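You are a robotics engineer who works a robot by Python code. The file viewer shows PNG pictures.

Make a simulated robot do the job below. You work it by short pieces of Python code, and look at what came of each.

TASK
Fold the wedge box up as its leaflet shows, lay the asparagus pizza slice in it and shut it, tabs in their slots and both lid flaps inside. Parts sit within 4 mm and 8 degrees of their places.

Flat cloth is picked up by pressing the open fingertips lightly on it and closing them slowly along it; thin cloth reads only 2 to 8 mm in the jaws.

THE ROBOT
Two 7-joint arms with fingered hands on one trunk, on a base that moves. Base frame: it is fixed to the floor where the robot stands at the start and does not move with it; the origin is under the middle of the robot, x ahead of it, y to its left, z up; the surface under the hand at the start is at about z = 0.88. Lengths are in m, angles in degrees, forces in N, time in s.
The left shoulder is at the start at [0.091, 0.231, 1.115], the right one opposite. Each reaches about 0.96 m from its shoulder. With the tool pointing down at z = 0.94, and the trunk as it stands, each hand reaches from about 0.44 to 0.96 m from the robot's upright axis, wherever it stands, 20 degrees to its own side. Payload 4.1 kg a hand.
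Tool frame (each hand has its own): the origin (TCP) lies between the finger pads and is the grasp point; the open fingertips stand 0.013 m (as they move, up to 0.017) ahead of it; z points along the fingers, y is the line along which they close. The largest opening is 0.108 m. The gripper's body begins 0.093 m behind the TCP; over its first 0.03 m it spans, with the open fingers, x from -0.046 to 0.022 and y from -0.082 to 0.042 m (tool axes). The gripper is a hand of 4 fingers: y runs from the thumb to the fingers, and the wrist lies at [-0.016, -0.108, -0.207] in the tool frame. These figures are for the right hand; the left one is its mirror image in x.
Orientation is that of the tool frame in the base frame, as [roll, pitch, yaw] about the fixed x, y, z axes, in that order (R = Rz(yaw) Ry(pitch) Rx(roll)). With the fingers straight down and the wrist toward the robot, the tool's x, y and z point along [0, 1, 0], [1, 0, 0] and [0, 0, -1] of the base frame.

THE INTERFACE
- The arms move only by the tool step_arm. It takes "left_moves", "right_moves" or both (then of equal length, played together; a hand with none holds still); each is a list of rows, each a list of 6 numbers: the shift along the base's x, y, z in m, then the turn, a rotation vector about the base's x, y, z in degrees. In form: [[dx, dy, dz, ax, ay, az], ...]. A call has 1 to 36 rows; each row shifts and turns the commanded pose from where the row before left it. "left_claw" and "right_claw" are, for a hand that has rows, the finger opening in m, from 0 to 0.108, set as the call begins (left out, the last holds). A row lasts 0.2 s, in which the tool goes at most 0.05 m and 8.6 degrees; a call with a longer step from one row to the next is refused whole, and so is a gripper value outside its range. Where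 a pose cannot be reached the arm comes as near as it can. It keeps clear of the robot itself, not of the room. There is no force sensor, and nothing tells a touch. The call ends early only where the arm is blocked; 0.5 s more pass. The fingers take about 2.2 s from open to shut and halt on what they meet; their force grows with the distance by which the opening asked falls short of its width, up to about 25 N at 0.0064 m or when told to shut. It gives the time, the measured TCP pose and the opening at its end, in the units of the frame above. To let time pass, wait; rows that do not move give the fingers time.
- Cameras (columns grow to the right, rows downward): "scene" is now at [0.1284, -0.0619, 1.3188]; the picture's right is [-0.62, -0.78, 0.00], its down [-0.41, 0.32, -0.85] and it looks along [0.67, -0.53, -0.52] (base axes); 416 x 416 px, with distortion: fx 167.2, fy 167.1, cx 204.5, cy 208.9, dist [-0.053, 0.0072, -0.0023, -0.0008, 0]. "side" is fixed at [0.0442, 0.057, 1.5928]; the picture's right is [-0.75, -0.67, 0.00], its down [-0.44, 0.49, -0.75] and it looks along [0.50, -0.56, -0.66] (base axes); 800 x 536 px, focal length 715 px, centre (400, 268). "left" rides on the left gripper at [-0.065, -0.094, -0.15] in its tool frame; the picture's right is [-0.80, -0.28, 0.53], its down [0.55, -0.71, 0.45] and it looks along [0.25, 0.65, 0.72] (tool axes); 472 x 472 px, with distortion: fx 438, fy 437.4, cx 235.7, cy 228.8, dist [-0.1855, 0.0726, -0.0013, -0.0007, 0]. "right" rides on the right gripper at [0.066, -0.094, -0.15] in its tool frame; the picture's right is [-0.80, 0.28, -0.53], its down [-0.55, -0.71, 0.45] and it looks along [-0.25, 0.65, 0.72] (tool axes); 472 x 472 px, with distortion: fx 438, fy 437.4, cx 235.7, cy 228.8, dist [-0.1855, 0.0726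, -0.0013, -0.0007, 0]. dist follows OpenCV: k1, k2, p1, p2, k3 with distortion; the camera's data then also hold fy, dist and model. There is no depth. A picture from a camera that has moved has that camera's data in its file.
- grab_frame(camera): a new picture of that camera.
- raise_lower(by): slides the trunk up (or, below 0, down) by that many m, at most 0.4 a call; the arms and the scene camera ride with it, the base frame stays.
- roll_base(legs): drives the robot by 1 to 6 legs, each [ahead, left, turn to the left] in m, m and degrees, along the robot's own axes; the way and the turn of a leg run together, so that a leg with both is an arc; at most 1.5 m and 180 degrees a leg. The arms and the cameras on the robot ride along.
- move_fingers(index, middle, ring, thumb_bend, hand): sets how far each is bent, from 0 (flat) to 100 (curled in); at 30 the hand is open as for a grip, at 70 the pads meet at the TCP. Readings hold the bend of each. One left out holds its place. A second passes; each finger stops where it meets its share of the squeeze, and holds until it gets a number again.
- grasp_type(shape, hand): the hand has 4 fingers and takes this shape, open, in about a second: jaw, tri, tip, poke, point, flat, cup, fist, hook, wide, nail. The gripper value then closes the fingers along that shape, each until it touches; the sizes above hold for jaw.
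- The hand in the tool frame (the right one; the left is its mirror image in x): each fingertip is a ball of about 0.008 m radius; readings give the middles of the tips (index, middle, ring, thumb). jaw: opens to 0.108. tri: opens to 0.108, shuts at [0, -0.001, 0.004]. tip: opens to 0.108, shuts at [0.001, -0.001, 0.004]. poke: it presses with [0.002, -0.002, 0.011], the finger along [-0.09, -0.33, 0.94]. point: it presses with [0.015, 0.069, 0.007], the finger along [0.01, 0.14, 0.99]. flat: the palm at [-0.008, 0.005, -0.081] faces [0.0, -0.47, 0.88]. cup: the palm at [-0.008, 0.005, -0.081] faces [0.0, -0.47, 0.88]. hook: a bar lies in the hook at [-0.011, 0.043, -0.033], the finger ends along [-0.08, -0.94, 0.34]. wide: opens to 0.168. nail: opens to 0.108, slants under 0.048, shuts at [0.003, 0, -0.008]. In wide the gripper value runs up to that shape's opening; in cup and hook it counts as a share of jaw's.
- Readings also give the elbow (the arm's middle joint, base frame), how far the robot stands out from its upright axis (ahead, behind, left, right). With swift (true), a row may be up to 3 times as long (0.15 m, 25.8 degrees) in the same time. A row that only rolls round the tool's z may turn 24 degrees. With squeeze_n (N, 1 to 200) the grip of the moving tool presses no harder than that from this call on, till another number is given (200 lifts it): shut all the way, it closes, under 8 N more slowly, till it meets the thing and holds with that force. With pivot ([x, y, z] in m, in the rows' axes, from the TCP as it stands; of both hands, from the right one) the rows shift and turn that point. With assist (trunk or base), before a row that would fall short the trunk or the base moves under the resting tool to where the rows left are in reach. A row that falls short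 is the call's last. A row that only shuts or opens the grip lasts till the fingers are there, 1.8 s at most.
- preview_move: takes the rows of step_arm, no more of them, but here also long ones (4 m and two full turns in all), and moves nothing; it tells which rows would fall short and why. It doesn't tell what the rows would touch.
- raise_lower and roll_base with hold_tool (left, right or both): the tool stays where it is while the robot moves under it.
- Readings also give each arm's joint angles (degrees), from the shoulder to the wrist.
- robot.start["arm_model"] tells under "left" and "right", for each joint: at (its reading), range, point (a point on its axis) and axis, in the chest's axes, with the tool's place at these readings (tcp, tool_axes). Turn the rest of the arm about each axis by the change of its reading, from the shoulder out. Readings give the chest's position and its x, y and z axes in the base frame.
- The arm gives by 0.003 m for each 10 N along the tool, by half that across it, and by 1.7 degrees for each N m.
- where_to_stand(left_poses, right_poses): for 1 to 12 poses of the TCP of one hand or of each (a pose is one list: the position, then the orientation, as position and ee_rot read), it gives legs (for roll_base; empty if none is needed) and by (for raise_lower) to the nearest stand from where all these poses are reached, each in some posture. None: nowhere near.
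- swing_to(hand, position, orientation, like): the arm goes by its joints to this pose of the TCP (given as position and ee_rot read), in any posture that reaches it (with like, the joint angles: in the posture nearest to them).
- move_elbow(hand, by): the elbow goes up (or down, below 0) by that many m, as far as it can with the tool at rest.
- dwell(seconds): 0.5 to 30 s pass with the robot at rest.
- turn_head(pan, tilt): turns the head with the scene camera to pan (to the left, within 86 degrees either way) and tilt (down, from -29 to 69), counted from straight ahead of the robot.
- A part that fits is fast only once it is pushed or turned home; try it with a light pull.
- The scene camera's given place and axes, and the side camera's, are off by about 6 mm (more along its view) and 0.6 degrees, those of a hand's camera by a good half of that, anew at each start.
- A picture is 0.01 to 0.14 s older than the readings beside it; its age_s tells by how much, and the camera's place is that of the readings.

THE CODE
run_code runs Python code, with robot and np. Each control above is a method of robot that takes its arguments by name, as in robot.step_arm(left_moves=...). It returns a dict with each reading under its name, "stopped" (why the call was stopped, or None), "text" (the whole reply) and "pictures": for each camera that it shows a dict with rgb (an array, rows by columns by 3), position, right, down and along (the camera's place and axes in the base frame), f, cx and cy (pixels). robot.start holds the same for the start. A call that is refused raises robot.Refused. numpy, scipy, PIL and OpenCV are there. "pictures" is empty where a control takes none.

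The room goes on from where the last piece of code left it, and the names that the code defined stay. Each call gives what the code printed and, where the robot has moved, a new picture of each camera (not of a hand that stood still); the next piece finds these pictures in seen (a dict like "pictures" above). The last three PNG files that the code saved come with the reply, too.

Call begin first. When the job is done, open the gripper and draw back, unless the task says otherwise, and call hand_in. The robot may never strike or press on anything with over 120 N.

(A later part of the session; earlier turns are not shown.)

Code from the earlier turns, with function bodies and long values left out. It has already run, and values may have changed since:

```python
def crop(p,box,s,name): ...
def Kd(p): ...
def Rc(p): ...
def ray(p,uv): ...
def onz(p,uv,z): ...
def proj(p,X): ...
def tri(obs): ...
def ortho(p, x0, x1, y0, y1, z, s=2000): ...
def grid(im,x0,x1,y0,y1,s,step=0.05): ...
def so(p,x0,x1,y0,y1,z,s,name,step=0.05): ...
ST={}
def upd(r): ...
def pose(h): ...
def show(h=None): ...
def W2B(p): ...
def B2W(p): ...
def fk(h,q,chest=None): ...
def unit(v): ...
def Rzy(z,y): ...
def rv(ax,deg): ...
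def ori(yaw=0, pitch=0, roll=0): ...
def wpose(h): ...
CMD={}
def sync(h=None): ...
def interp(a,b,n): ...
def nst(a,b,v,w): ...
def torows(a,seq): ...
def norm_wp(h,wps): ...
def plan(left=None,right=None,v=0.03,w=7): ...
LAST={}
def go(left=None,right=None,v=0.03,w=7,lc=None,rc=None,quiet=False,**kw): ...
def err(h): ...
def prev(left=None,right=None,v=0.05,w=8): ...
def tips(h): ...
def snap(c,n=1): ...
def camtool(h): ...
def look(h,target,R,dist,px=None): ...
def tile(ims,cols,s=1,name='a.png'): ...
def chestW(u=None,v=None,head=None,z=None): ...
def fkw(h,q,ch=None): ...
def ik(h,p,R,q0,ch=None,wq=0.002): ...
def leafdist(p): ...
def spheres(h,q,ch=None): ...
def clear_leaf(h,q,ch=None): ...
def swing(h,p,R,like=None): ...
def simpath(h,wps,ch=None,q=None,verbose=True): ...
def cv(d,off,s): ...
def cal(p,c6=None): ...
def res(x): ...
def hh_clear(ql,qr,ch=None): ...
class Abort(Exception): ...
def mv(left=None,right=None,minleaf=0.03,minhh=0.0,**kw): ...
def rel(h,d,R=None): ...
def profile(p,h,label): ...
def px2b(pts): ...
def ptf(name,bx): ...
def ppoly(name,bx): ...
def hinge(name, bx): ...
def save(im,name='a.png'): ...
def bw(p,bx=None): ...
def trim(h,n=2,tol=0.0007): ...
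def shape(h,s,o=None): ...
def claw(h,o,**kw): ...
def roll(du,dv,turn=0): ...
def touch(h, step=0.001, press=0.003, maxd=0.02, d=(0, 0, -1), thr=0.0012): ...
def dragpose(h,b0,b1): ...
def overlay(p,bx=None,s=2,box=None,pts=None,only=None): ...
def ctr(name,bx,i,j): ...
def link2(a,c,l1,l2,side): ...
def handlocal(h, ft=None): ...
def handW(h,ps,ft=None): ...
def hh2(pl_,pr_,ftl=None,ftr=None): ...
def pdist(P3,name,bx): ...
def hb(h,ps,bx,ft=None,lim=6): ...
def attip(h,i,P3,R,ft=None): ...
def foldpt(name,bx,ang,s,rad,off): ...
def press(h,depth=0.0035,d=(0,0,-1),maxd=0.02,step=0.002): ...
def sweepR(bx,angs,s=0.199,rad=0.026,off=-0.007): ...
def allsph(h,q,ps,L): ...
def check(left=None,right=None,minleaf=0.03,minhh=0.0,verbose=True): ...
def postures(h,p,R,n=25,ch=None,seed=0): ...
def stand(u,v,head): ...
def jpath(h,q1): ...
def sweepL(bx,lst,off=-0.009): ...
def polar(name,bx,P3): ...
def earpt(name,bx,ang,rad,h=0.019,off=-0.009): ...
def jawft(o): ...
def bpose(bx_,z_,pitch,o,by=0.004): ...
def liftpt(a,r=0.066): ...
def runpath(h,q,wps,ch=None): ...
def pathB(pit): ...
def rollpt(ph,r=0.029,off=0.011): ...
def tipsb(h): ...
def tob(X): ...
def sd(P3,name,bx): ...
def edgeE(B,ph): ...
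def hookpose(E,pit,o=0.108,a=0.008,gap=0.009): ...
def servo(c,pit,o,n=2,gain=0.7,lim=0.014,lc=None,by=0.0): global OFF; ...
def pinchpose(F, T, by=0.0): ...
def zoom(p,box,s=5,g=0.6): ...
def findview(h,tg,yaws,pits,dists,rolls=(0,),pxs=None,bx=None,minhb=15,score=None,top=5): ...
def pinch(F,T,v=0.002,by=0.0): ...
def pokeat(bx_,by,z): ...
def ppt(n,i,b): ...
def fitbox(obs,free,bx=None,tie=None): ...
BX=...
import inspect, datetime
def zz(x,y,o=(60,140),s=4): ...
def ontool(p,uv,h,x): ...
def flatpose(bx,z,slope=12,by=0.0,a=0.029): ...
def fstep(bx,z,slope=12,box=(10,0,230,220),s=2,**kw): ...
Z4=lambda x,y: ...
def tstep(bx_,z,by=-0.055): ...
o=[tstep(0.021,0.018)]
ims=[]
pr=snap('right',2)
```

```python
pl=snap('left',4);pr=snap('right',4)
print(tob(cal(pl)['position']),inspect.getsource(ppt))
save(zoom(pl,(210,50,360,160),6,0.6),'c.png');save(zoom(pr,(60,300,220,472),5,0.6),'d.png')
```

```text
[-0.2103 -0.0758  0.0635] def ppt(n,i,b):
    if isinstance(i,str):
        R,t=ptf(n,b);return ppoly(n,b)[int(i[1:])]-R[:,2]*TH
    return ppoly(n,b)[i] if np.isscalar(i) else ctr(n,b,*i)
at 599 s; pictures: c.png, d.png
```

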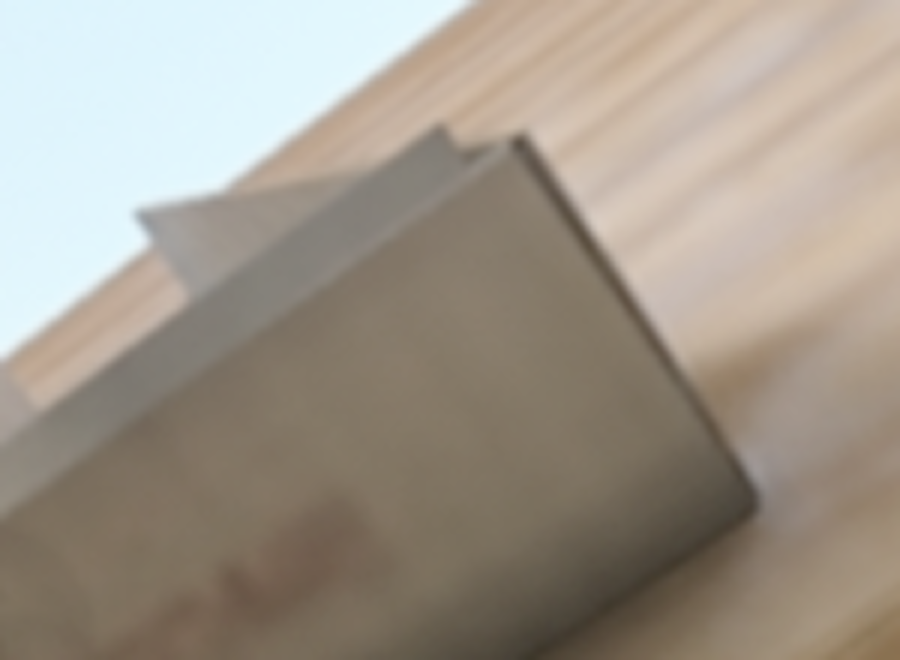

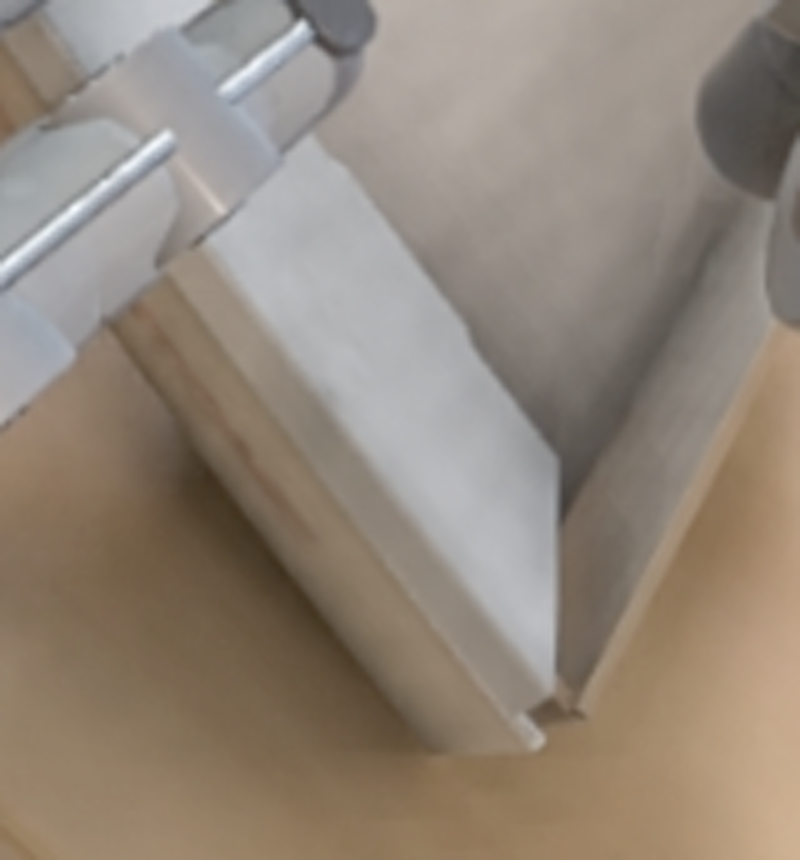

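```python
L6=lambda x,y:zz(x,y,(210,50),6);R5=lambda x,y:zz(x,y,(60,300),5)
obs=[(pl,'B','o2',L6(513,141)),(pl,'B','o1',L6(752,515)),(pl,'R',1,L6(136,212)),(pl,'s','o2',L6(443,124)),
(pr,'B','o2',R5(535,752)),(pr,'B','o1',R5(432,755)),(pr,'I','o2',R5(560,462)),(pr,'s','o2',R5(555,690)),(pr,'base',3,(256,179))]
b=fitbox(obs,['u','v','yaw','z','B','s','I','R']);BX.update(b)
for n,a,c in (('s_top',L6(443,124),R5(555,690)),('s_low',L6(468,160),R5(520,713)),('Btop',L6(513,141),R5(535,752)),('Bbot',L6(752,515),R5(432,755)),('Rtop',L6(525,135),R5(587,714))):
    X=tri([(cal(pl),a),(cal(pr),c)]);X=X[0] if isinstance(X,tuple) else X;print(n,tob(X).round(4))
print(tob(onz(cal(pr),R5(560,462),BX['z']+0.015)))
```

```text
{'u': 0.2572, 'v': 0.1441, 'yaw': -11.7427, 'z': 0.88, 'B': 85.4766, 's': 47.0867, 'I': 96.243, 'R': 98.2913} res [ 2.3 -1.   3.1 -3.6  2.2  2.2 -1.6 -1.6 -1.5 -0.3 -0.9 -0.1 -0.5 -0.6 -2.4 -3.4 -0.2 -0.1]
s_top [-0.0007 -0.0819  0.0404]
s_low [-0.0036 -0.082   0.0372]
Btop [-0.0045 -0.0858  0.0365]
Bbot [-0.0016 -0.0852 -0.0005]
Rtop [ 0.0022 -0.0865  0.0356]
[[ 0.0247 -0.0694  0.015 ]]
at 599 s; pictures: none, as the robot has not moved
```

```python
BX.update(z=0.8795,R=92)
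mv(right=rel('right',[0.01,-0.03,0.04]),minhh=0.003)
shape('right','hook');upd(robot.dwell(seconds=1.0))
print(ST['right_fingertips'],ST['right_bend'],ST['right_opening']);FH=np.array(ST['right_fingertips'])
pl=snap('left',2);pr=snap('right',2)
S,N=handW('right',wpose('right'))
tile([overlay(pr,None,1.4,pts=S[[n[0] in 'ft' for n in N],:3]),overlay(pl,None,1.4,pts=S[[n[0] in 'ft' for n in N],:3])],2,1,'c.png')
```

```text
right at [0.2826 0.0555 1.0148] err mm [-2.6 -0.2  2.4] deg [0.1 0.  0.2] bend [71.0, 93.0, 95.0, 100.0] elb [-0.05 -0.24  1.33] q [ 105   60 -112   97   73  -40   71]
[[0.0088, 0.052, -0.0139], [-0.0108, 0.0396, -0.0112], [-0.0303, 0.0332, -0.0175], [0.0121, 0.0451, -0.0213]] [41.0, 52.0, 58.0, 76.0] 0.0399
at 603 s; pictures: scene, right, side, c.png
```

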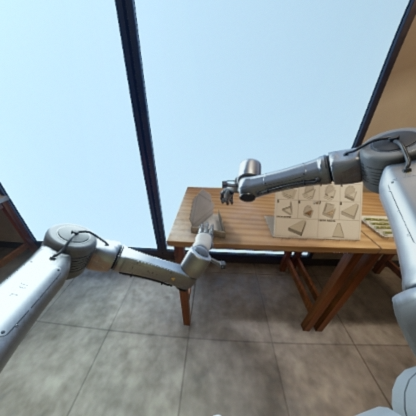

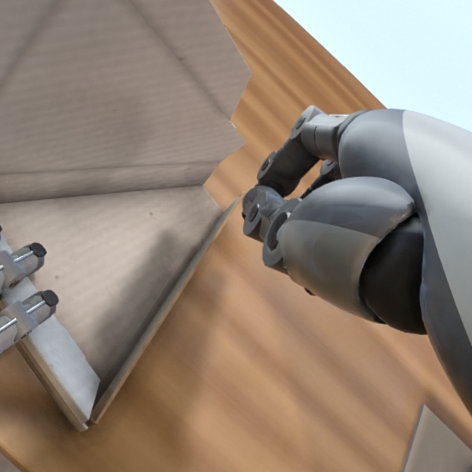

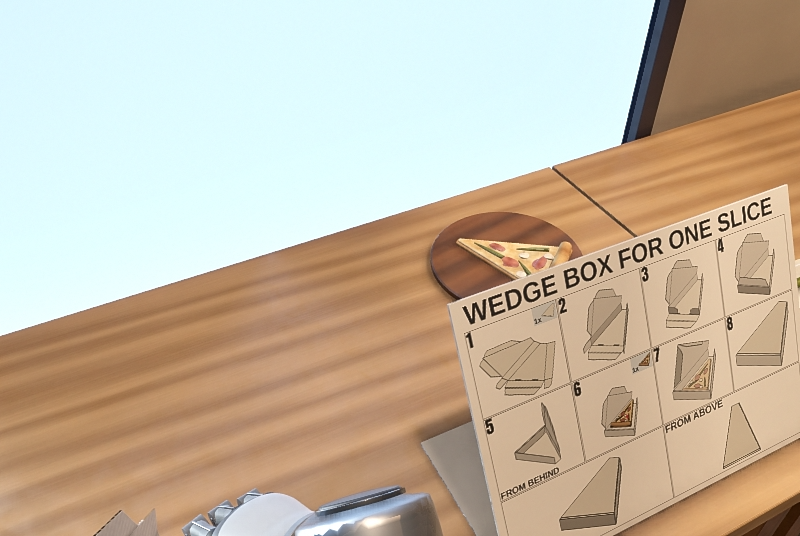

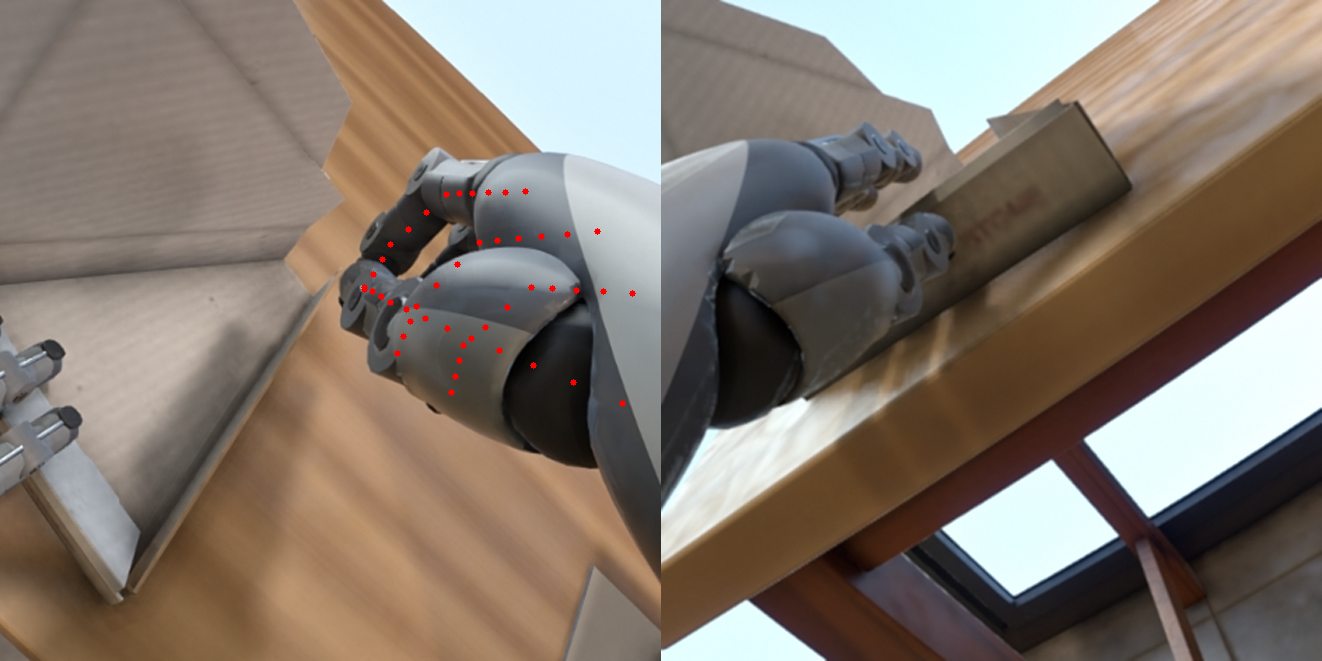

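```python
upd(robot.move_fingers(hand='right',thumb_bend=35));upd(robot.dwell(seconds=1.5))
print(ST['right_fingertips'],ST['right_bend'],ST['right_opening']);FH=np.array(ST['right_fingertips'])
pr=snap('right',2);save(overlay(pr,None,2),'c.png')
```

```text
[[0.0094, 0.0394, -0.0157], [-0.0108, 0.0396, -0.0112], [-0.0303, 0.0332, -0.0175], [-0.0076, -0.0551, 0.0029]] [54.0, 52.0, 58.0, 34.0] 0.0827
at 605 s; pictures: scene, right, side, c.png
```

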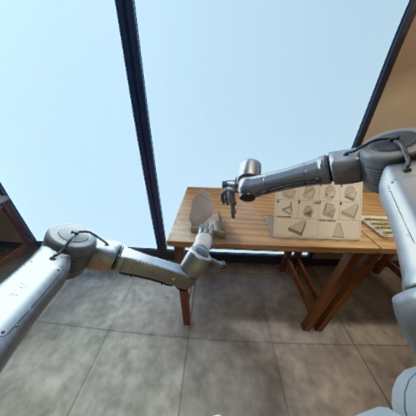

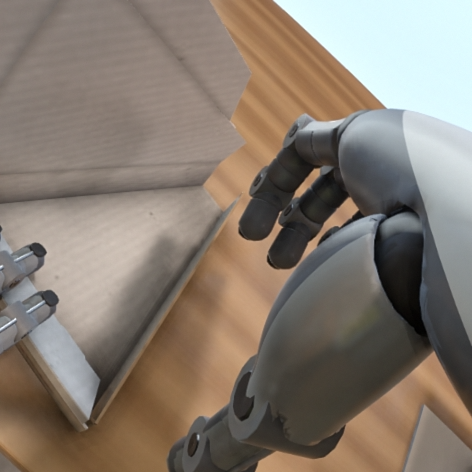

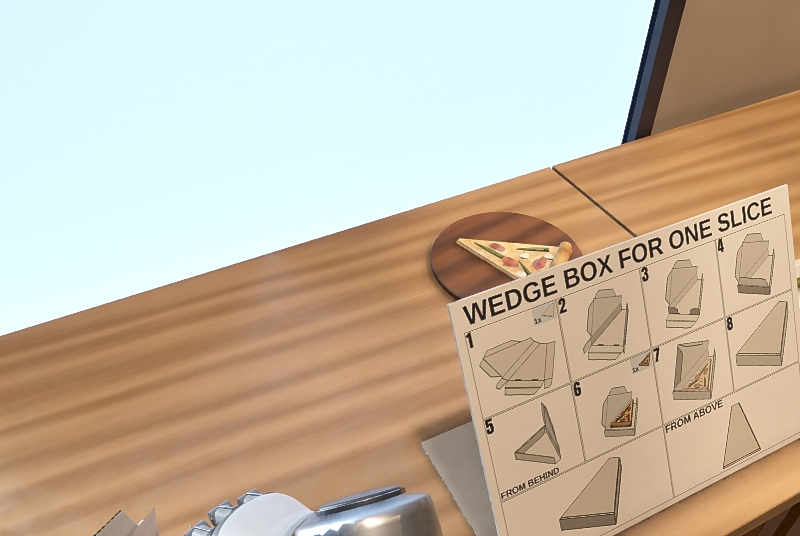

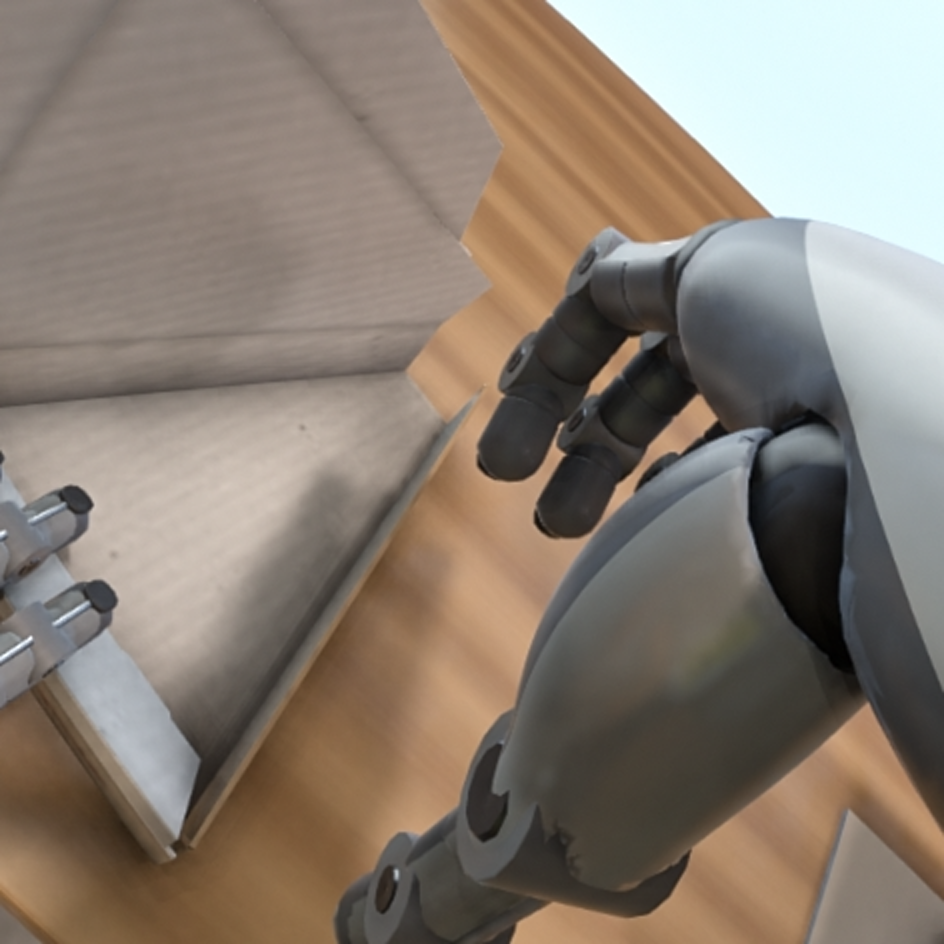

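```python
pr=snap('right',3);pl=snap('left',3)
obs=[(pr,'B','o2',(168/2,862/2)),(pr,'I','o2',(199/2,762/2)),(pr,'base',3,(407/2,371/2)),(pr,'R',1,(484/2,386/2)),(pl,'B','o1',L6(752,515)),(pl,'B','o2',L6(513,141))]
b=fitbox(obs,['u','v','yaw','B','I','R'])
BX.update(b)
def fp2(bx,z,slope=4,by=0.032): return flatpose(bx,z,slope,by,0.034)
LP=fp2(0.001,0.040)
print(hb('left',LP,BX,lim=8),tob(LP[0]+LP[1].apply(ST['left_fingertips'])).round(4))
q,e1,e2=ik('left',*LP,np.array(ST['left_joint angles'],float));print(np.round(q),e1)
q0=np.array(ST['right_joint angles'],float)
for dy,pit,ro in ((18,-8,-14),(18,-12,-14),(25,-10,-10),(18,-10,-8)):
    Rh=ori(BX['yaw']+dy,pit,ro)
    for P in ((0.042,-0.02,0.009),(0.030,-0.02,0.009),(0.036,-0.02,0.03)):
        ps=attip('right',0,bw(P),Rh,FH);q,e1,e2=ik('right',*ps,q0)
        print(dy,pit,ro,P,hh2(LP,ps),hb('right',ps,BX,lim=4),np.round(q).astype(int),round(e1,1))
    print(tob(ps[0]+ps[1].apply(FH)).round(4).tolist())
```

```text
{'u': 0.2554, 'v': 0.1453, 'yaw': -12.2774, 'B': 87.1005, 'I': 95.8806, 'R': 100.4706} res [-0.9 -2.  -0.9 -1.3  0.1  0.3 -0.2  0.3  2.7 -0.6  1.3  1.1]
{'eL': {'f2m': 4, 'f2d': 6}, 'B': {'f0m': 2, 'f2m': 4, 'ttip': 5}, 'I': {'f0m': -2, 'f2m': 0, 'f0d': 2}} [[ 0.0287  0.0082  0.0445]
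 [ 0.0406  0.0317  0.0481]
 [ 0.0301  0.0561  0.0464]
 [-0.0137  0.0073  0.0184]]
[  76.   25. -106.   80.  -19.  -47.  125.] 0.0035324580957976754
18 -8 -14 (0.042, -0.02, 0.009) (13, 'f0tip', 'f0p') {'base': {'f0m': 0, 'f1m': 1, 'f0tip': 1}, 'R': {'f2m': -1, 'f2d': 0, 'f2tip': 0}, 'table': {'f0m': 2}} [  99   40 -119   89   71  -55   83] 0.0
18 -8 -14 (0.03, -0.02, 0.009) (4, 'f0tip', 'f0p') {'base': {'f0m': 0, 'f1m': 1, 'f0tip': 1}, 'R': {'f2m': 3, 'f2d': 4}, 'I': {'f0tip': 0, 'f1tip': 4}, 'table': {'f0m': 2}} [ 100   40 -119   91   69  -56   85] 0.0
18 -8 -14 (0.036, -0.02, 0.03) (17, 'f0tip', 'f0d') {'R': {'f2m': 0, 'f2d': 1, 'f2tip': 3}} [ 101   41 -118   91   72  -56   83] 0.0
[[0.036, -0.02, 0.03], [0.0427, -0.0396, 0.0305], [0.0434, -0.0576, 0.0421], [-0.0484, -0.0695, 0.0294]]
18 -12 -14 (0.042, -0.02, 0.009) (14, 'f0tip', 'f0p') {'base': {'f0m': -1, 'f1m': -1, 'f0d': 0}, 'R': {'f2m': -1, 'f2tip': 0, 'f2d': 0}, 'table': {'f0m': 1}} [  99   39 -117   85   78  -56   76] 0.0
18 -12 -14 (0.03, -0.02, 0.009) (5, 'f0tip', 'f0p') {'base': {'f0m': -1, 'f1m': -1, 'f0d': 0}, 'R': {'f2m': 3}, 'I': {'f0tip': 0, 'f1tip': 4}, 'table': {'f0m': 1}} [ 100   39 -118   88   77  -56   79] 0.0
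18 -12 -14 (0.036, -0.02, 0.03) (17, 'f0tip', 'f0tip') {'R': {'f2m': 0, 'f2d': 1, 'f2tip': 3}} [ 101   40 -117   88   79  -57   76] 0.0
[[0.036, -0.02, 0.03], [0.0427, -0.0396, 0.0305], [0.0442, -0.0574, 0.0424], [-0.0482, -0.0694, 0.036]]
25 -10 -10 (0.042, -0.02, 0.009) (14, 'f0tip', 'f0p') {'base': {'f1m': -1, 'f1d': 0, 'f0m': 0}, 'R': {'f2tip': 0, 'f2d': 1, 'f2m': 1}, 'table': {'f1m': 0}} [  98   43 -117   89   72  -49   75] 0.0
25 -10 -10 (0.03, -0.02, 0.009) (5, 'f0tip', 'f0p') {'base': {'f1m': -1, 'f1d': 0, 'f0m': 0}, 'R': {'f2tip': 4}, 'I': {'f0tip': 0}, 'table': {'f1m': 0}} [  99   43 -117   92   71  -50   77] 0.0
25 -10 -10 (0.036, -0.02, 0.03) (15, 'f0tip', 'f0m') {'R': {'f2m': 0, 'f2tip': 1, 'f2d': 1}} [ 100   44 -117   91   74  -50   75] 0.0
[[0.036, -0.02, 0.03], [0.0448, -0.0387, 0.0291], [0.0482, -0.0571, 0.0396], [-0.0423, -0.0786, 0.0313]]
18 -10 -8 (0.042, -0.02, 0.009) (18, 'f0tip', 'f0p') {'base': {'f1m': -2, 'f1d': -1, 'f1tip': -1}, 'R': {'f2m': -2, 'f2d': 0, 'f2tip': 0}, 'table': {'f1m': -1}} [  98   42 -117   89   73  -51   82] 0.0
18 -10 -8 (0.03, -0.02, 0.009) (9, 'f0tip', 'f0p') {'base': {'f1m': -2, 'f1d': -1, 'f1tip': -1}, 'R': {'f2m': 1, 'f2d': 4, 'f2tip': 4}, 'I': {'f0tip': 0}, 'table': {'f1m': -1}} [  99   43 -117   91   72  -52   84] 0.0
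18 -10 -8 (0.036, -0.02, 0.03) (17, 'f0tip', 'f0tip') {'R': {'f2m': -3, 'f2d': -2, 'f2tip': 0}} [ 100   43 -116   91   75  -53   82] 0.0
[[0.036, -0.02, 0.03], [0.0423, -0.0396, 0.0283], [0.0435, -0.0586, 0.0383], [-0.0492, -0.0681, 0.0306]]
at 605 s; pictures: none, as the robot has not moved
```

```python
BX['R']=92
def fp2(bx,z,slope=4,by=0.038): return flatpose(bx,z,slope,by,0.034)
Rh=ori(BX['yaw']+23,-7,-13)
def hk(bx,z,by=-0.014): return attip('right',0,bw((bx,by,z)),Rh,FH)
for P in ((0.045,0.009),(0.030,0.009),(0.036,0.03)): print(hh2(fp2(0.001,0.040),hk(*P)),hb('right',hk(*P),BX,lim=5))
print(hb('left',fp2(0.001,0.040),BX,lim=8))
mv(left=[fp2(-0.012,0.06),fp2(-0.001,0.05)]);trim('left')
mv(right=[hk(0.05,0.11,-0.03),hk(0.046,0.06,-0.018)],minhh=0.002);trim('right')
go(right=[hk(0.045,0.03),hk(0.044,0.013)],v=0.008,quiet=True);trim('right')
print(tipsb('right').round(4),tipsb('left').round(4))
pr=snap('right',2);pl=snap('left',2)
tile([overlay(pr,BX,1.4,only=['base','B','I','R']),overlay(pl,BX,1.4,only=['B','s'])],2,1,'c.png')
```

```text
(14, 'f0tip', 'f0p') {'base': {'f0m': 1, 'f1m': 1, 'f0tip': 1}, 'table': {'ttip': 0}}
(3, 'f0tip', 'f0p') {'base': {'f0m': 1, 'f1m': 1, 'f0tip': 1}, 'I': {'f0tip': 0, 'f0d': 5}, 'table': {'f0m': 2}}
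(15, 'f0tip', 'f0m') {}
{'eL': {'f2m': 4, 'f2d': 7}, 'B': {'f0m': 2, 'f2m': 4, 'ttip': 5}, 'I': {'f0m': -2, 'f2m': 0, 'f0d': 2}}
left at [0.2229 0.1811 0.8514] err mm [ 1.3  0.8 -0.2] deg [ 0.4 -0.1  0.4] bend [0.0, 0.0, 0.0, 70.0] elb [-0.15  0.5   1.1 ] q [  76   27 -105   83  -18  -49  123]
right at [0.2565 0.0981 0.9317] err mm [-2.4  0.2  0.5] deg [ 0.2 -0.1  0.1] bend [54.0, 52.0, 58.0, 34.0] elb [-0.02 -0.14  1.3 ] q [ 104   44 -118   93   72  -54   78]
[[ 0.0439 -0.0148  0.0126]
 [ 0.0523 -0.0338  0.0127]
 [ 0.0545 -0.052   0.024 ]
 [-0.0358 -0.0714  0.0096]] [[ 0.0276  0.0158  0.0559]
 [ 0.0396  0.0393  0.0596]
 [ 0.0292  0.0637  0.058 ]
 [-0.0147  0.0151  0.0298]]
at 614 s; pictures: scene, right, left, side, c.png
```

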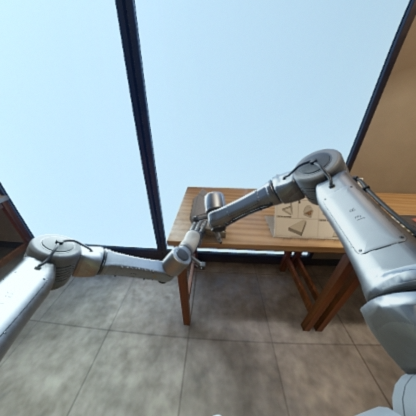

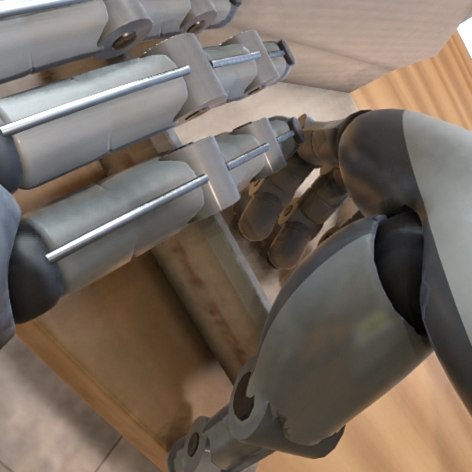

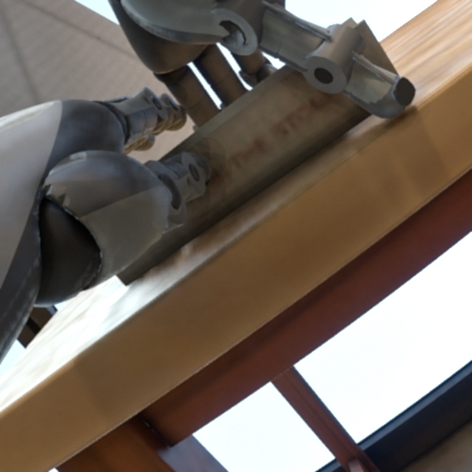

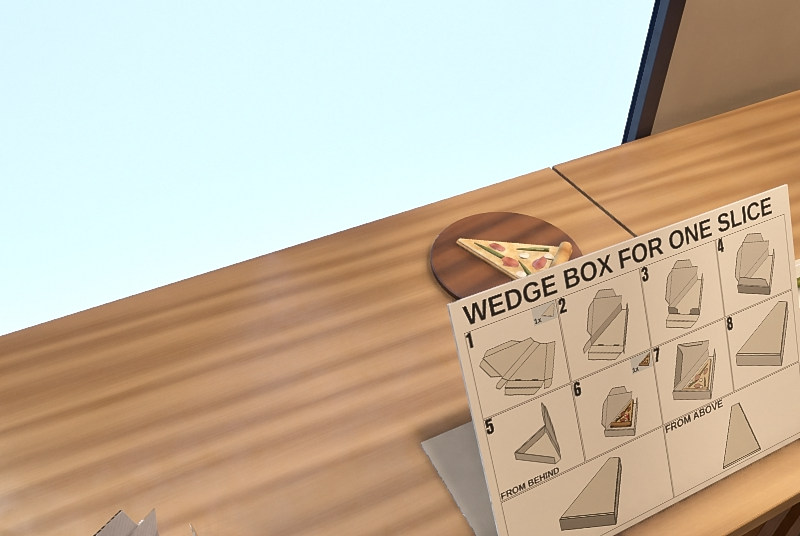

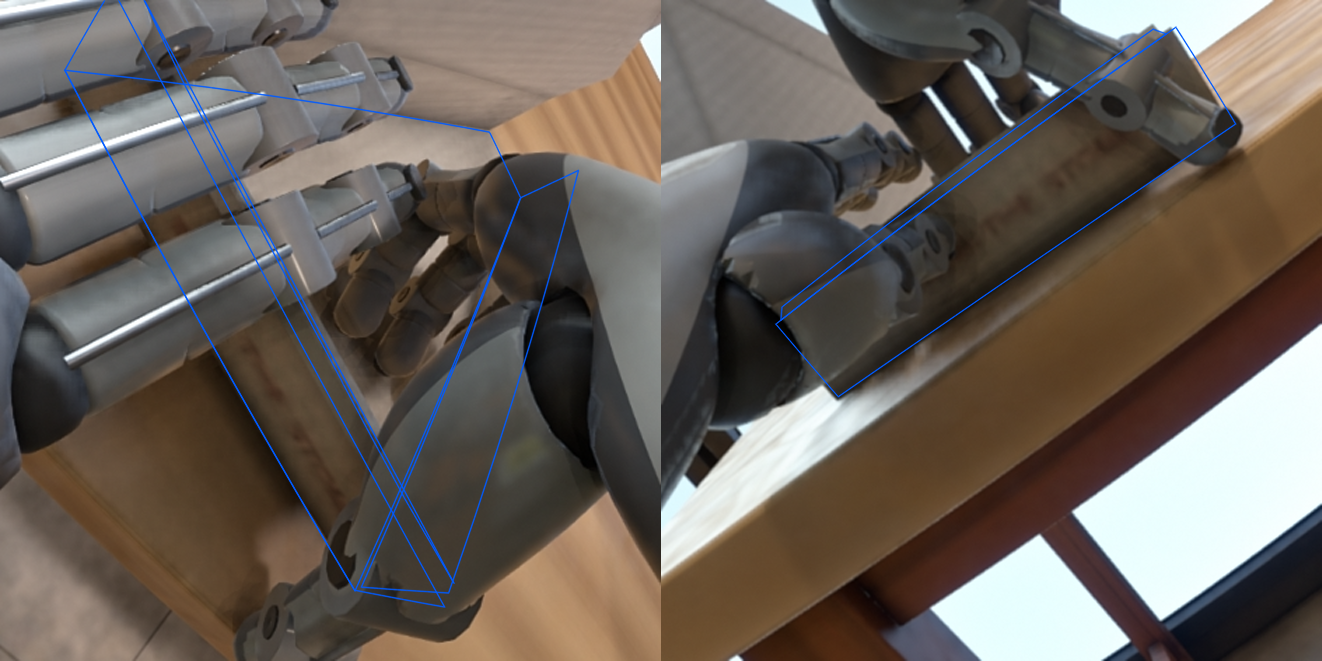

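```python
CC=np.array([0.011,0.034*0.755+0.0804*0.656,0.034*0.656-0.0804*0.755])
def two(l=None,r=None,v=0.003,shot=True):
    go(left=fp2(*l) if l else None,right=hk(*r) if r else None,v=v,w=2,quiet=True);upd(robot.dwell(seconds=0.5))
    p,R=wpose('left');print('L',l,tob(p+R.apply(CC)).round(4),'R',r,tipsb('right')[0].round(4),'lag',((wpose('right')[0]-CMD['right'][0])*1000).round(1))
    if shot:
        LAST['pr']=snap('right',1);LAST['pl']=snap('left',1)
        return np.vstack([zoom(LAST['pr'],(130,130,330,350),2,0.6),zoom(LAST['pl'],(200,0,400,130),2,0.6)])
two((0.000,0.042),(0.037,0.0105),shot=False)
o=[two((0.0005,0.038),(0.035,0.009)),two(None,(0.029,0.0088)),two((0.001,0.036),(0.031,0.014))]
tile(o,3,1,'c.png')
```

```text
L (0.0, 0.042) [0.0009 0.0392 0.0418] R (0.037, 0.0105) [ 0.038  -0.0129  0.0103] lag [ 1.3  0.8 -0.3]
L (0.0005, 0.038) [0.0015 0.0381 0.0389] R (0.035, 0.009) [ 0.036  -0.0137  0.0092] lag [ 1.  -0.3 -0. ]
L None [0.0013 0.0381 0.0396] R (0.029, 0.0088) [ 0.0293 -0.013   0.01  ] lag [0.5 0.6 0.8]
L (0.001, 0.036) [0.0024 0.0381 0.0385] R (0.031, 0.014) [ 0.0321 -0.0126  0.0146] lag [1.3 0.8 0.5]
at 620 s; pictures: scene, right, left, side, c.png
```

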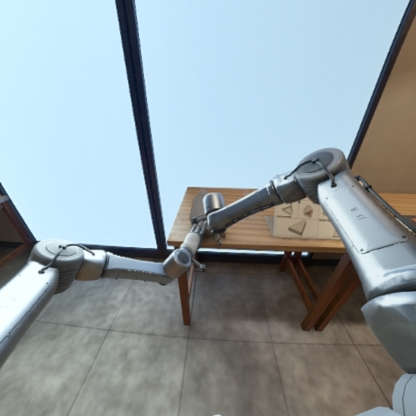

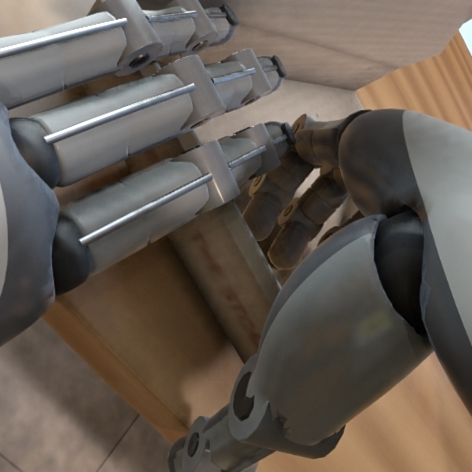

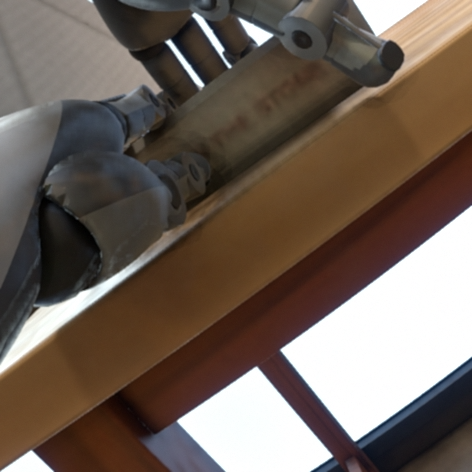

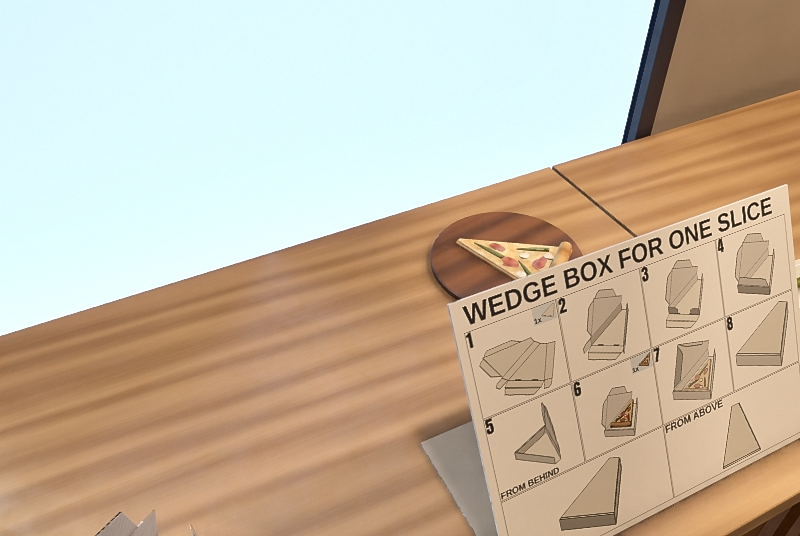

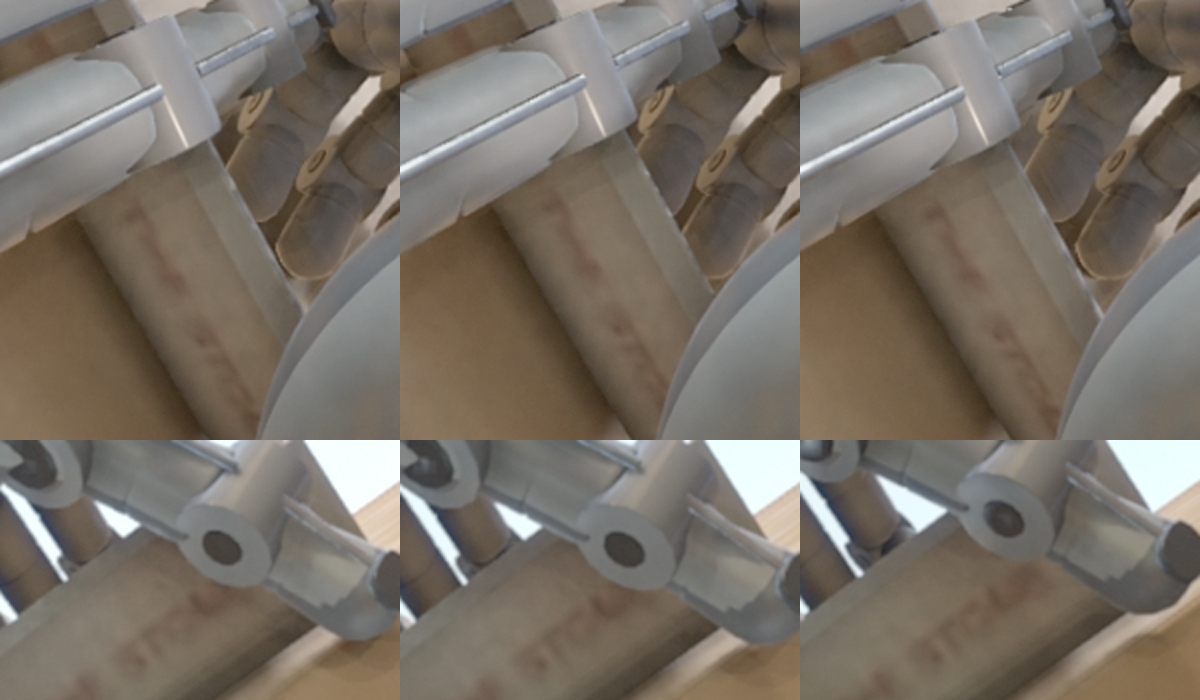

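```python
two(None,(0.039,0.012),shot=False);two(None,(0.039,0.0065),shot=False)
o=[two((-0.003,0.036),None),two((-0.006,0.0355),None),two((-0.009,0.035),None)]
tile(o,3,1,'c.png')
```

```text
L None [0.0009 0.0384 0.0406] R (0.039, 0.012) [ 0.0395 -0.013   0.0126] lag [0.6 0.6 0.5]
L None [0.0012 0.0393 0.0391] R (0.039, 0.0065) [ 0.0397 -0.0134  0.0101] lag [0.7 0.2 3.5]
L (-0.003, 0.036) [-0.0016  0.039   0.0389] R None [ 0.0396 -0.0123  0.0124] lag [1.1 1.1 3.6]
L (-0.006, 0.0355) [-0.0049  0.0392  0.0381] R None [ 0.0382 -0.0129  0.0099] lag [-0.2  0.7  2.7]
L (-0.009, 0.035) [-0.0089  0.0396  0.0387] R None [ 0.0383 -0.0129  0.0098] lag [-0.   0.6  2.4]
at 627 s; pictures: scene, right, left, side, c.png
```

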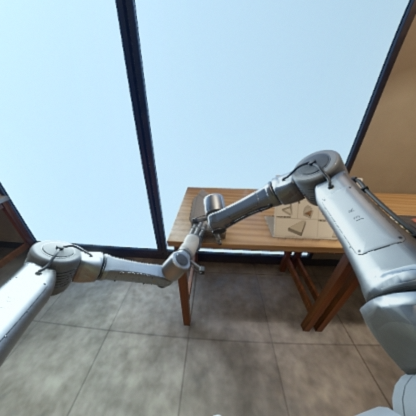

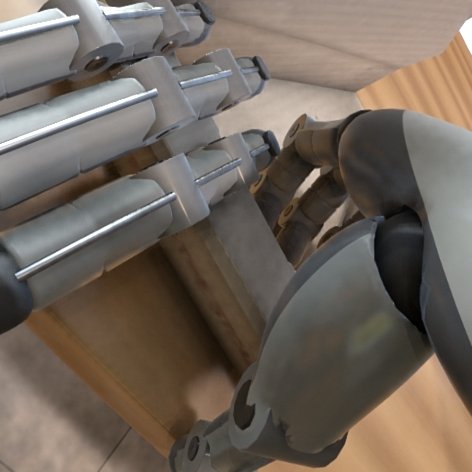

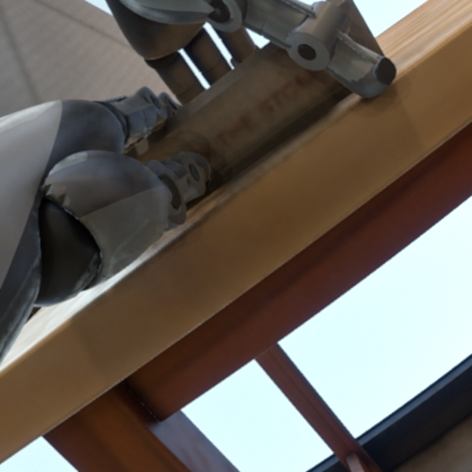

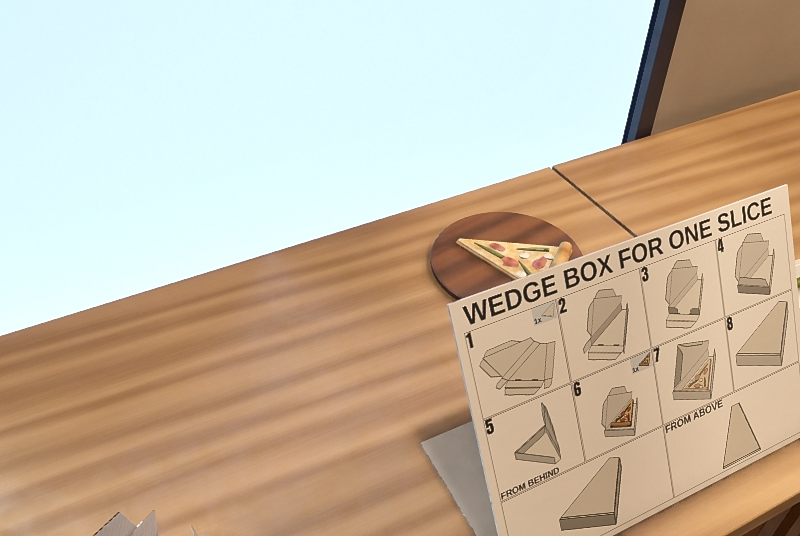

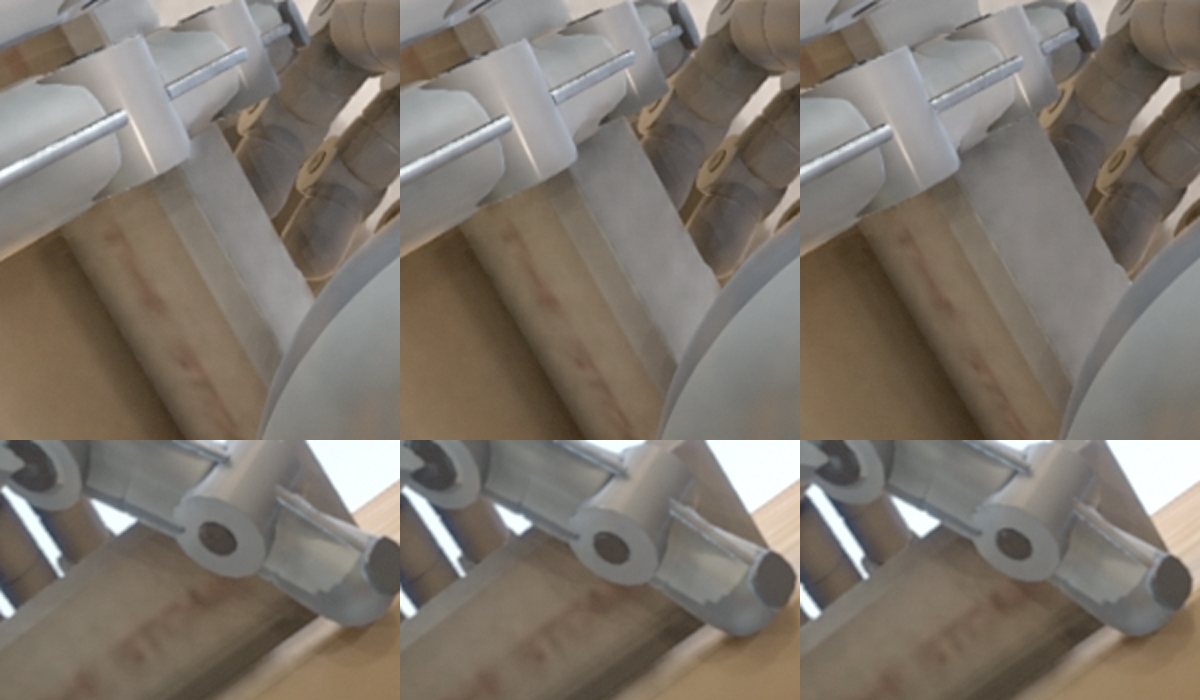

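```python
def raybz(p,uv):
    c=cal(p);A=tob(np.array(onz(c,uv,BX['z']+0.04)).reshape(3));B_=tob(np.array(onz(c,uv,BX['z']+0.01)).reshape(3));return A[[0,2]],B_[[0,2]]
def profile(p,ridge_uv,edge_uv,zr=0.039,L=0.0342):
    a,b_=raybz(p,ridge_uv);r=a+(b_-a)*(a[1]-zr)/(a[1]-b_[1])
    a,b_=raybz(p,edge_uv);ts=np.linspace(-1,1.4,500);Q=a+np.outer(ts,b_-a);d=np.linalg.norm(Q-r,axis=1)-L
    k=np.where(d[:-1]*d[1:]<0)[0];print('ridge',r.round(4),'edge',[(Q[i].round(4),round(float(np.degrees(np.arctan2(r[1]-Q[i][1],Q[i][0]-r[0]))))) for i in k])
T2=lambda x,y:zz(x,y,(130,130),2)
profile(LAST['pr'],T2(222,290),T2(280,198),0.0385)
print(tob(np.array(onz(cal(LAST['pr']),T2(110,310),BX['z']-0.0015)).reshape(3)))
o=[two(None,(0.036,0.0095)),two(None,(0.029,0.0105)),two(None,(0.026,0.015))]
tile(o,3,1,'c.png')
```

```text
ridge [-0.0092  0.0385] edge [(array([0.0236, 0.0286]), 17)]
[-0.0029 -0.0178 -0.0015]
L None [-0.0093  0.039   0.0397] R (0.036, 0.0095) [ 0.0358 -0.0133  0.0104] lag [0.4 0.  0.1]
L None [-0.0092  0.0392  0.0376] R (0.029, 0.0105) [ 0.0293 -0.013   0.0107] lag [ 0.9  0.3 -0.5]
L None [-0.0094  0.039   0.0379] R (0.026, 0.015) [ 0.025  -0.0132  0.0151] lag [-0.4  0.4 -0.6]
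at 631 s; pictures: scene, right, left, side, c.png
```

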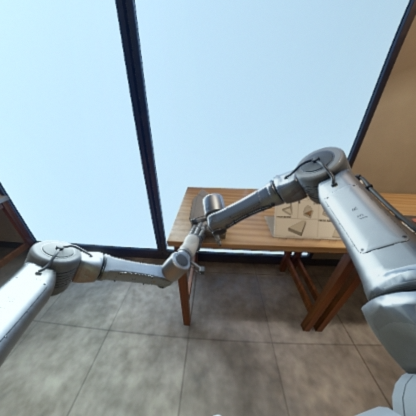

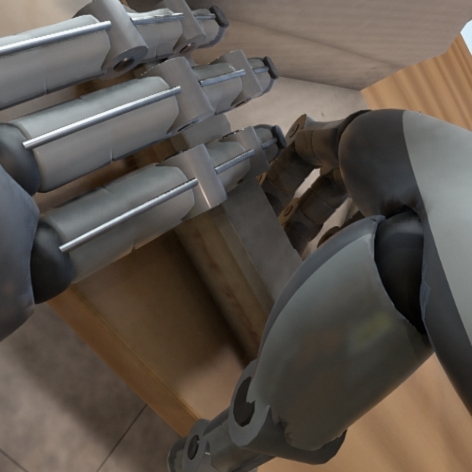

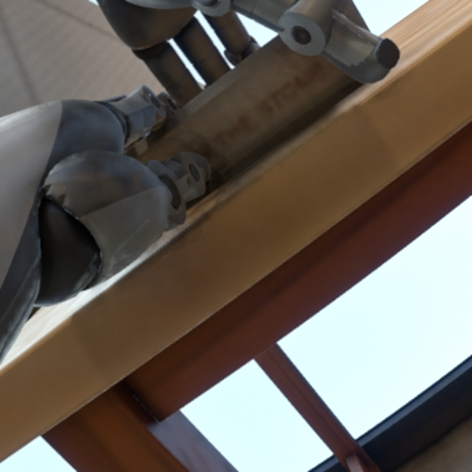

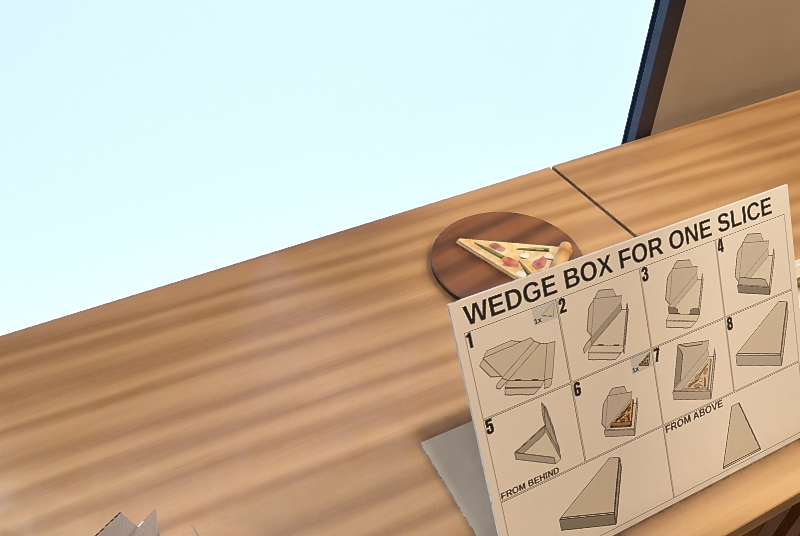

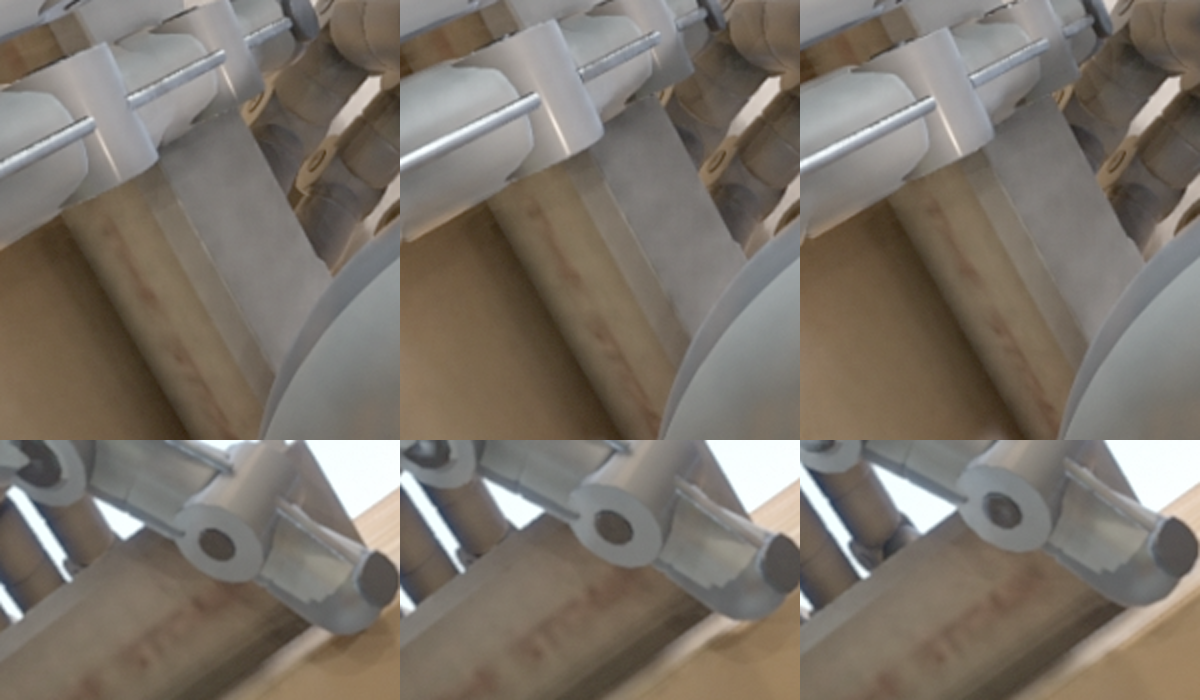

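```python
two(None,(0.026,0.0097),shot=False);two(None,(0.0195,0.0097),shot=False)
o=[two((-0.007,0.035),(0.021,0.012)),two((-0.003,0.035),(0.024,0.014)),two((0.001,0.034),(0.027,0.015))]
print(tipsb('right').round(4))
tile(o,3,1,'c.png')
```

```text
L None [-0.0095  0.039   0.0385] R (0.026, 0.0097) [ 0.026  -0.0129  0.0117] lag [0.6 0.4 1.2]
L None [-0.0093  0.0389  0.0381] R (0.0195, 0.0097) [ 0.0184 -0.0139  0.0114] lag [-0.7 -0.2  0.8]
L (-0.007, 0.035) [-0.0077  0.0386  0.0389] R (0.021, 0.012) [ 0.0212 -0.0142  0.0119] lag [ 0.1  0.4 -0.8]
L (-0.003, 0.035) [-0.0023  0.0388  0.0377] R (0.024, 0.014) [ 0.0244 -0.0144  0.0148] lag [0.3 0.2 0.1]
L (0.001, 0.034) [-0.0009  0.0388  0.0402] R (0.027, 0.015) [ 0.0286 -0.0142  0.0163] lag [ 0.9 -0.6  0.5]
[[ 0.0286 -0.0142  0.0163]
 [ 0.0368 -0.034   0.015 ]
 [ 0.0385 -0.0516  0.0269]
 [-0.0524 -0.0704  0.0131]]
at 638 s; pictures: scene, left, side, c.png
```

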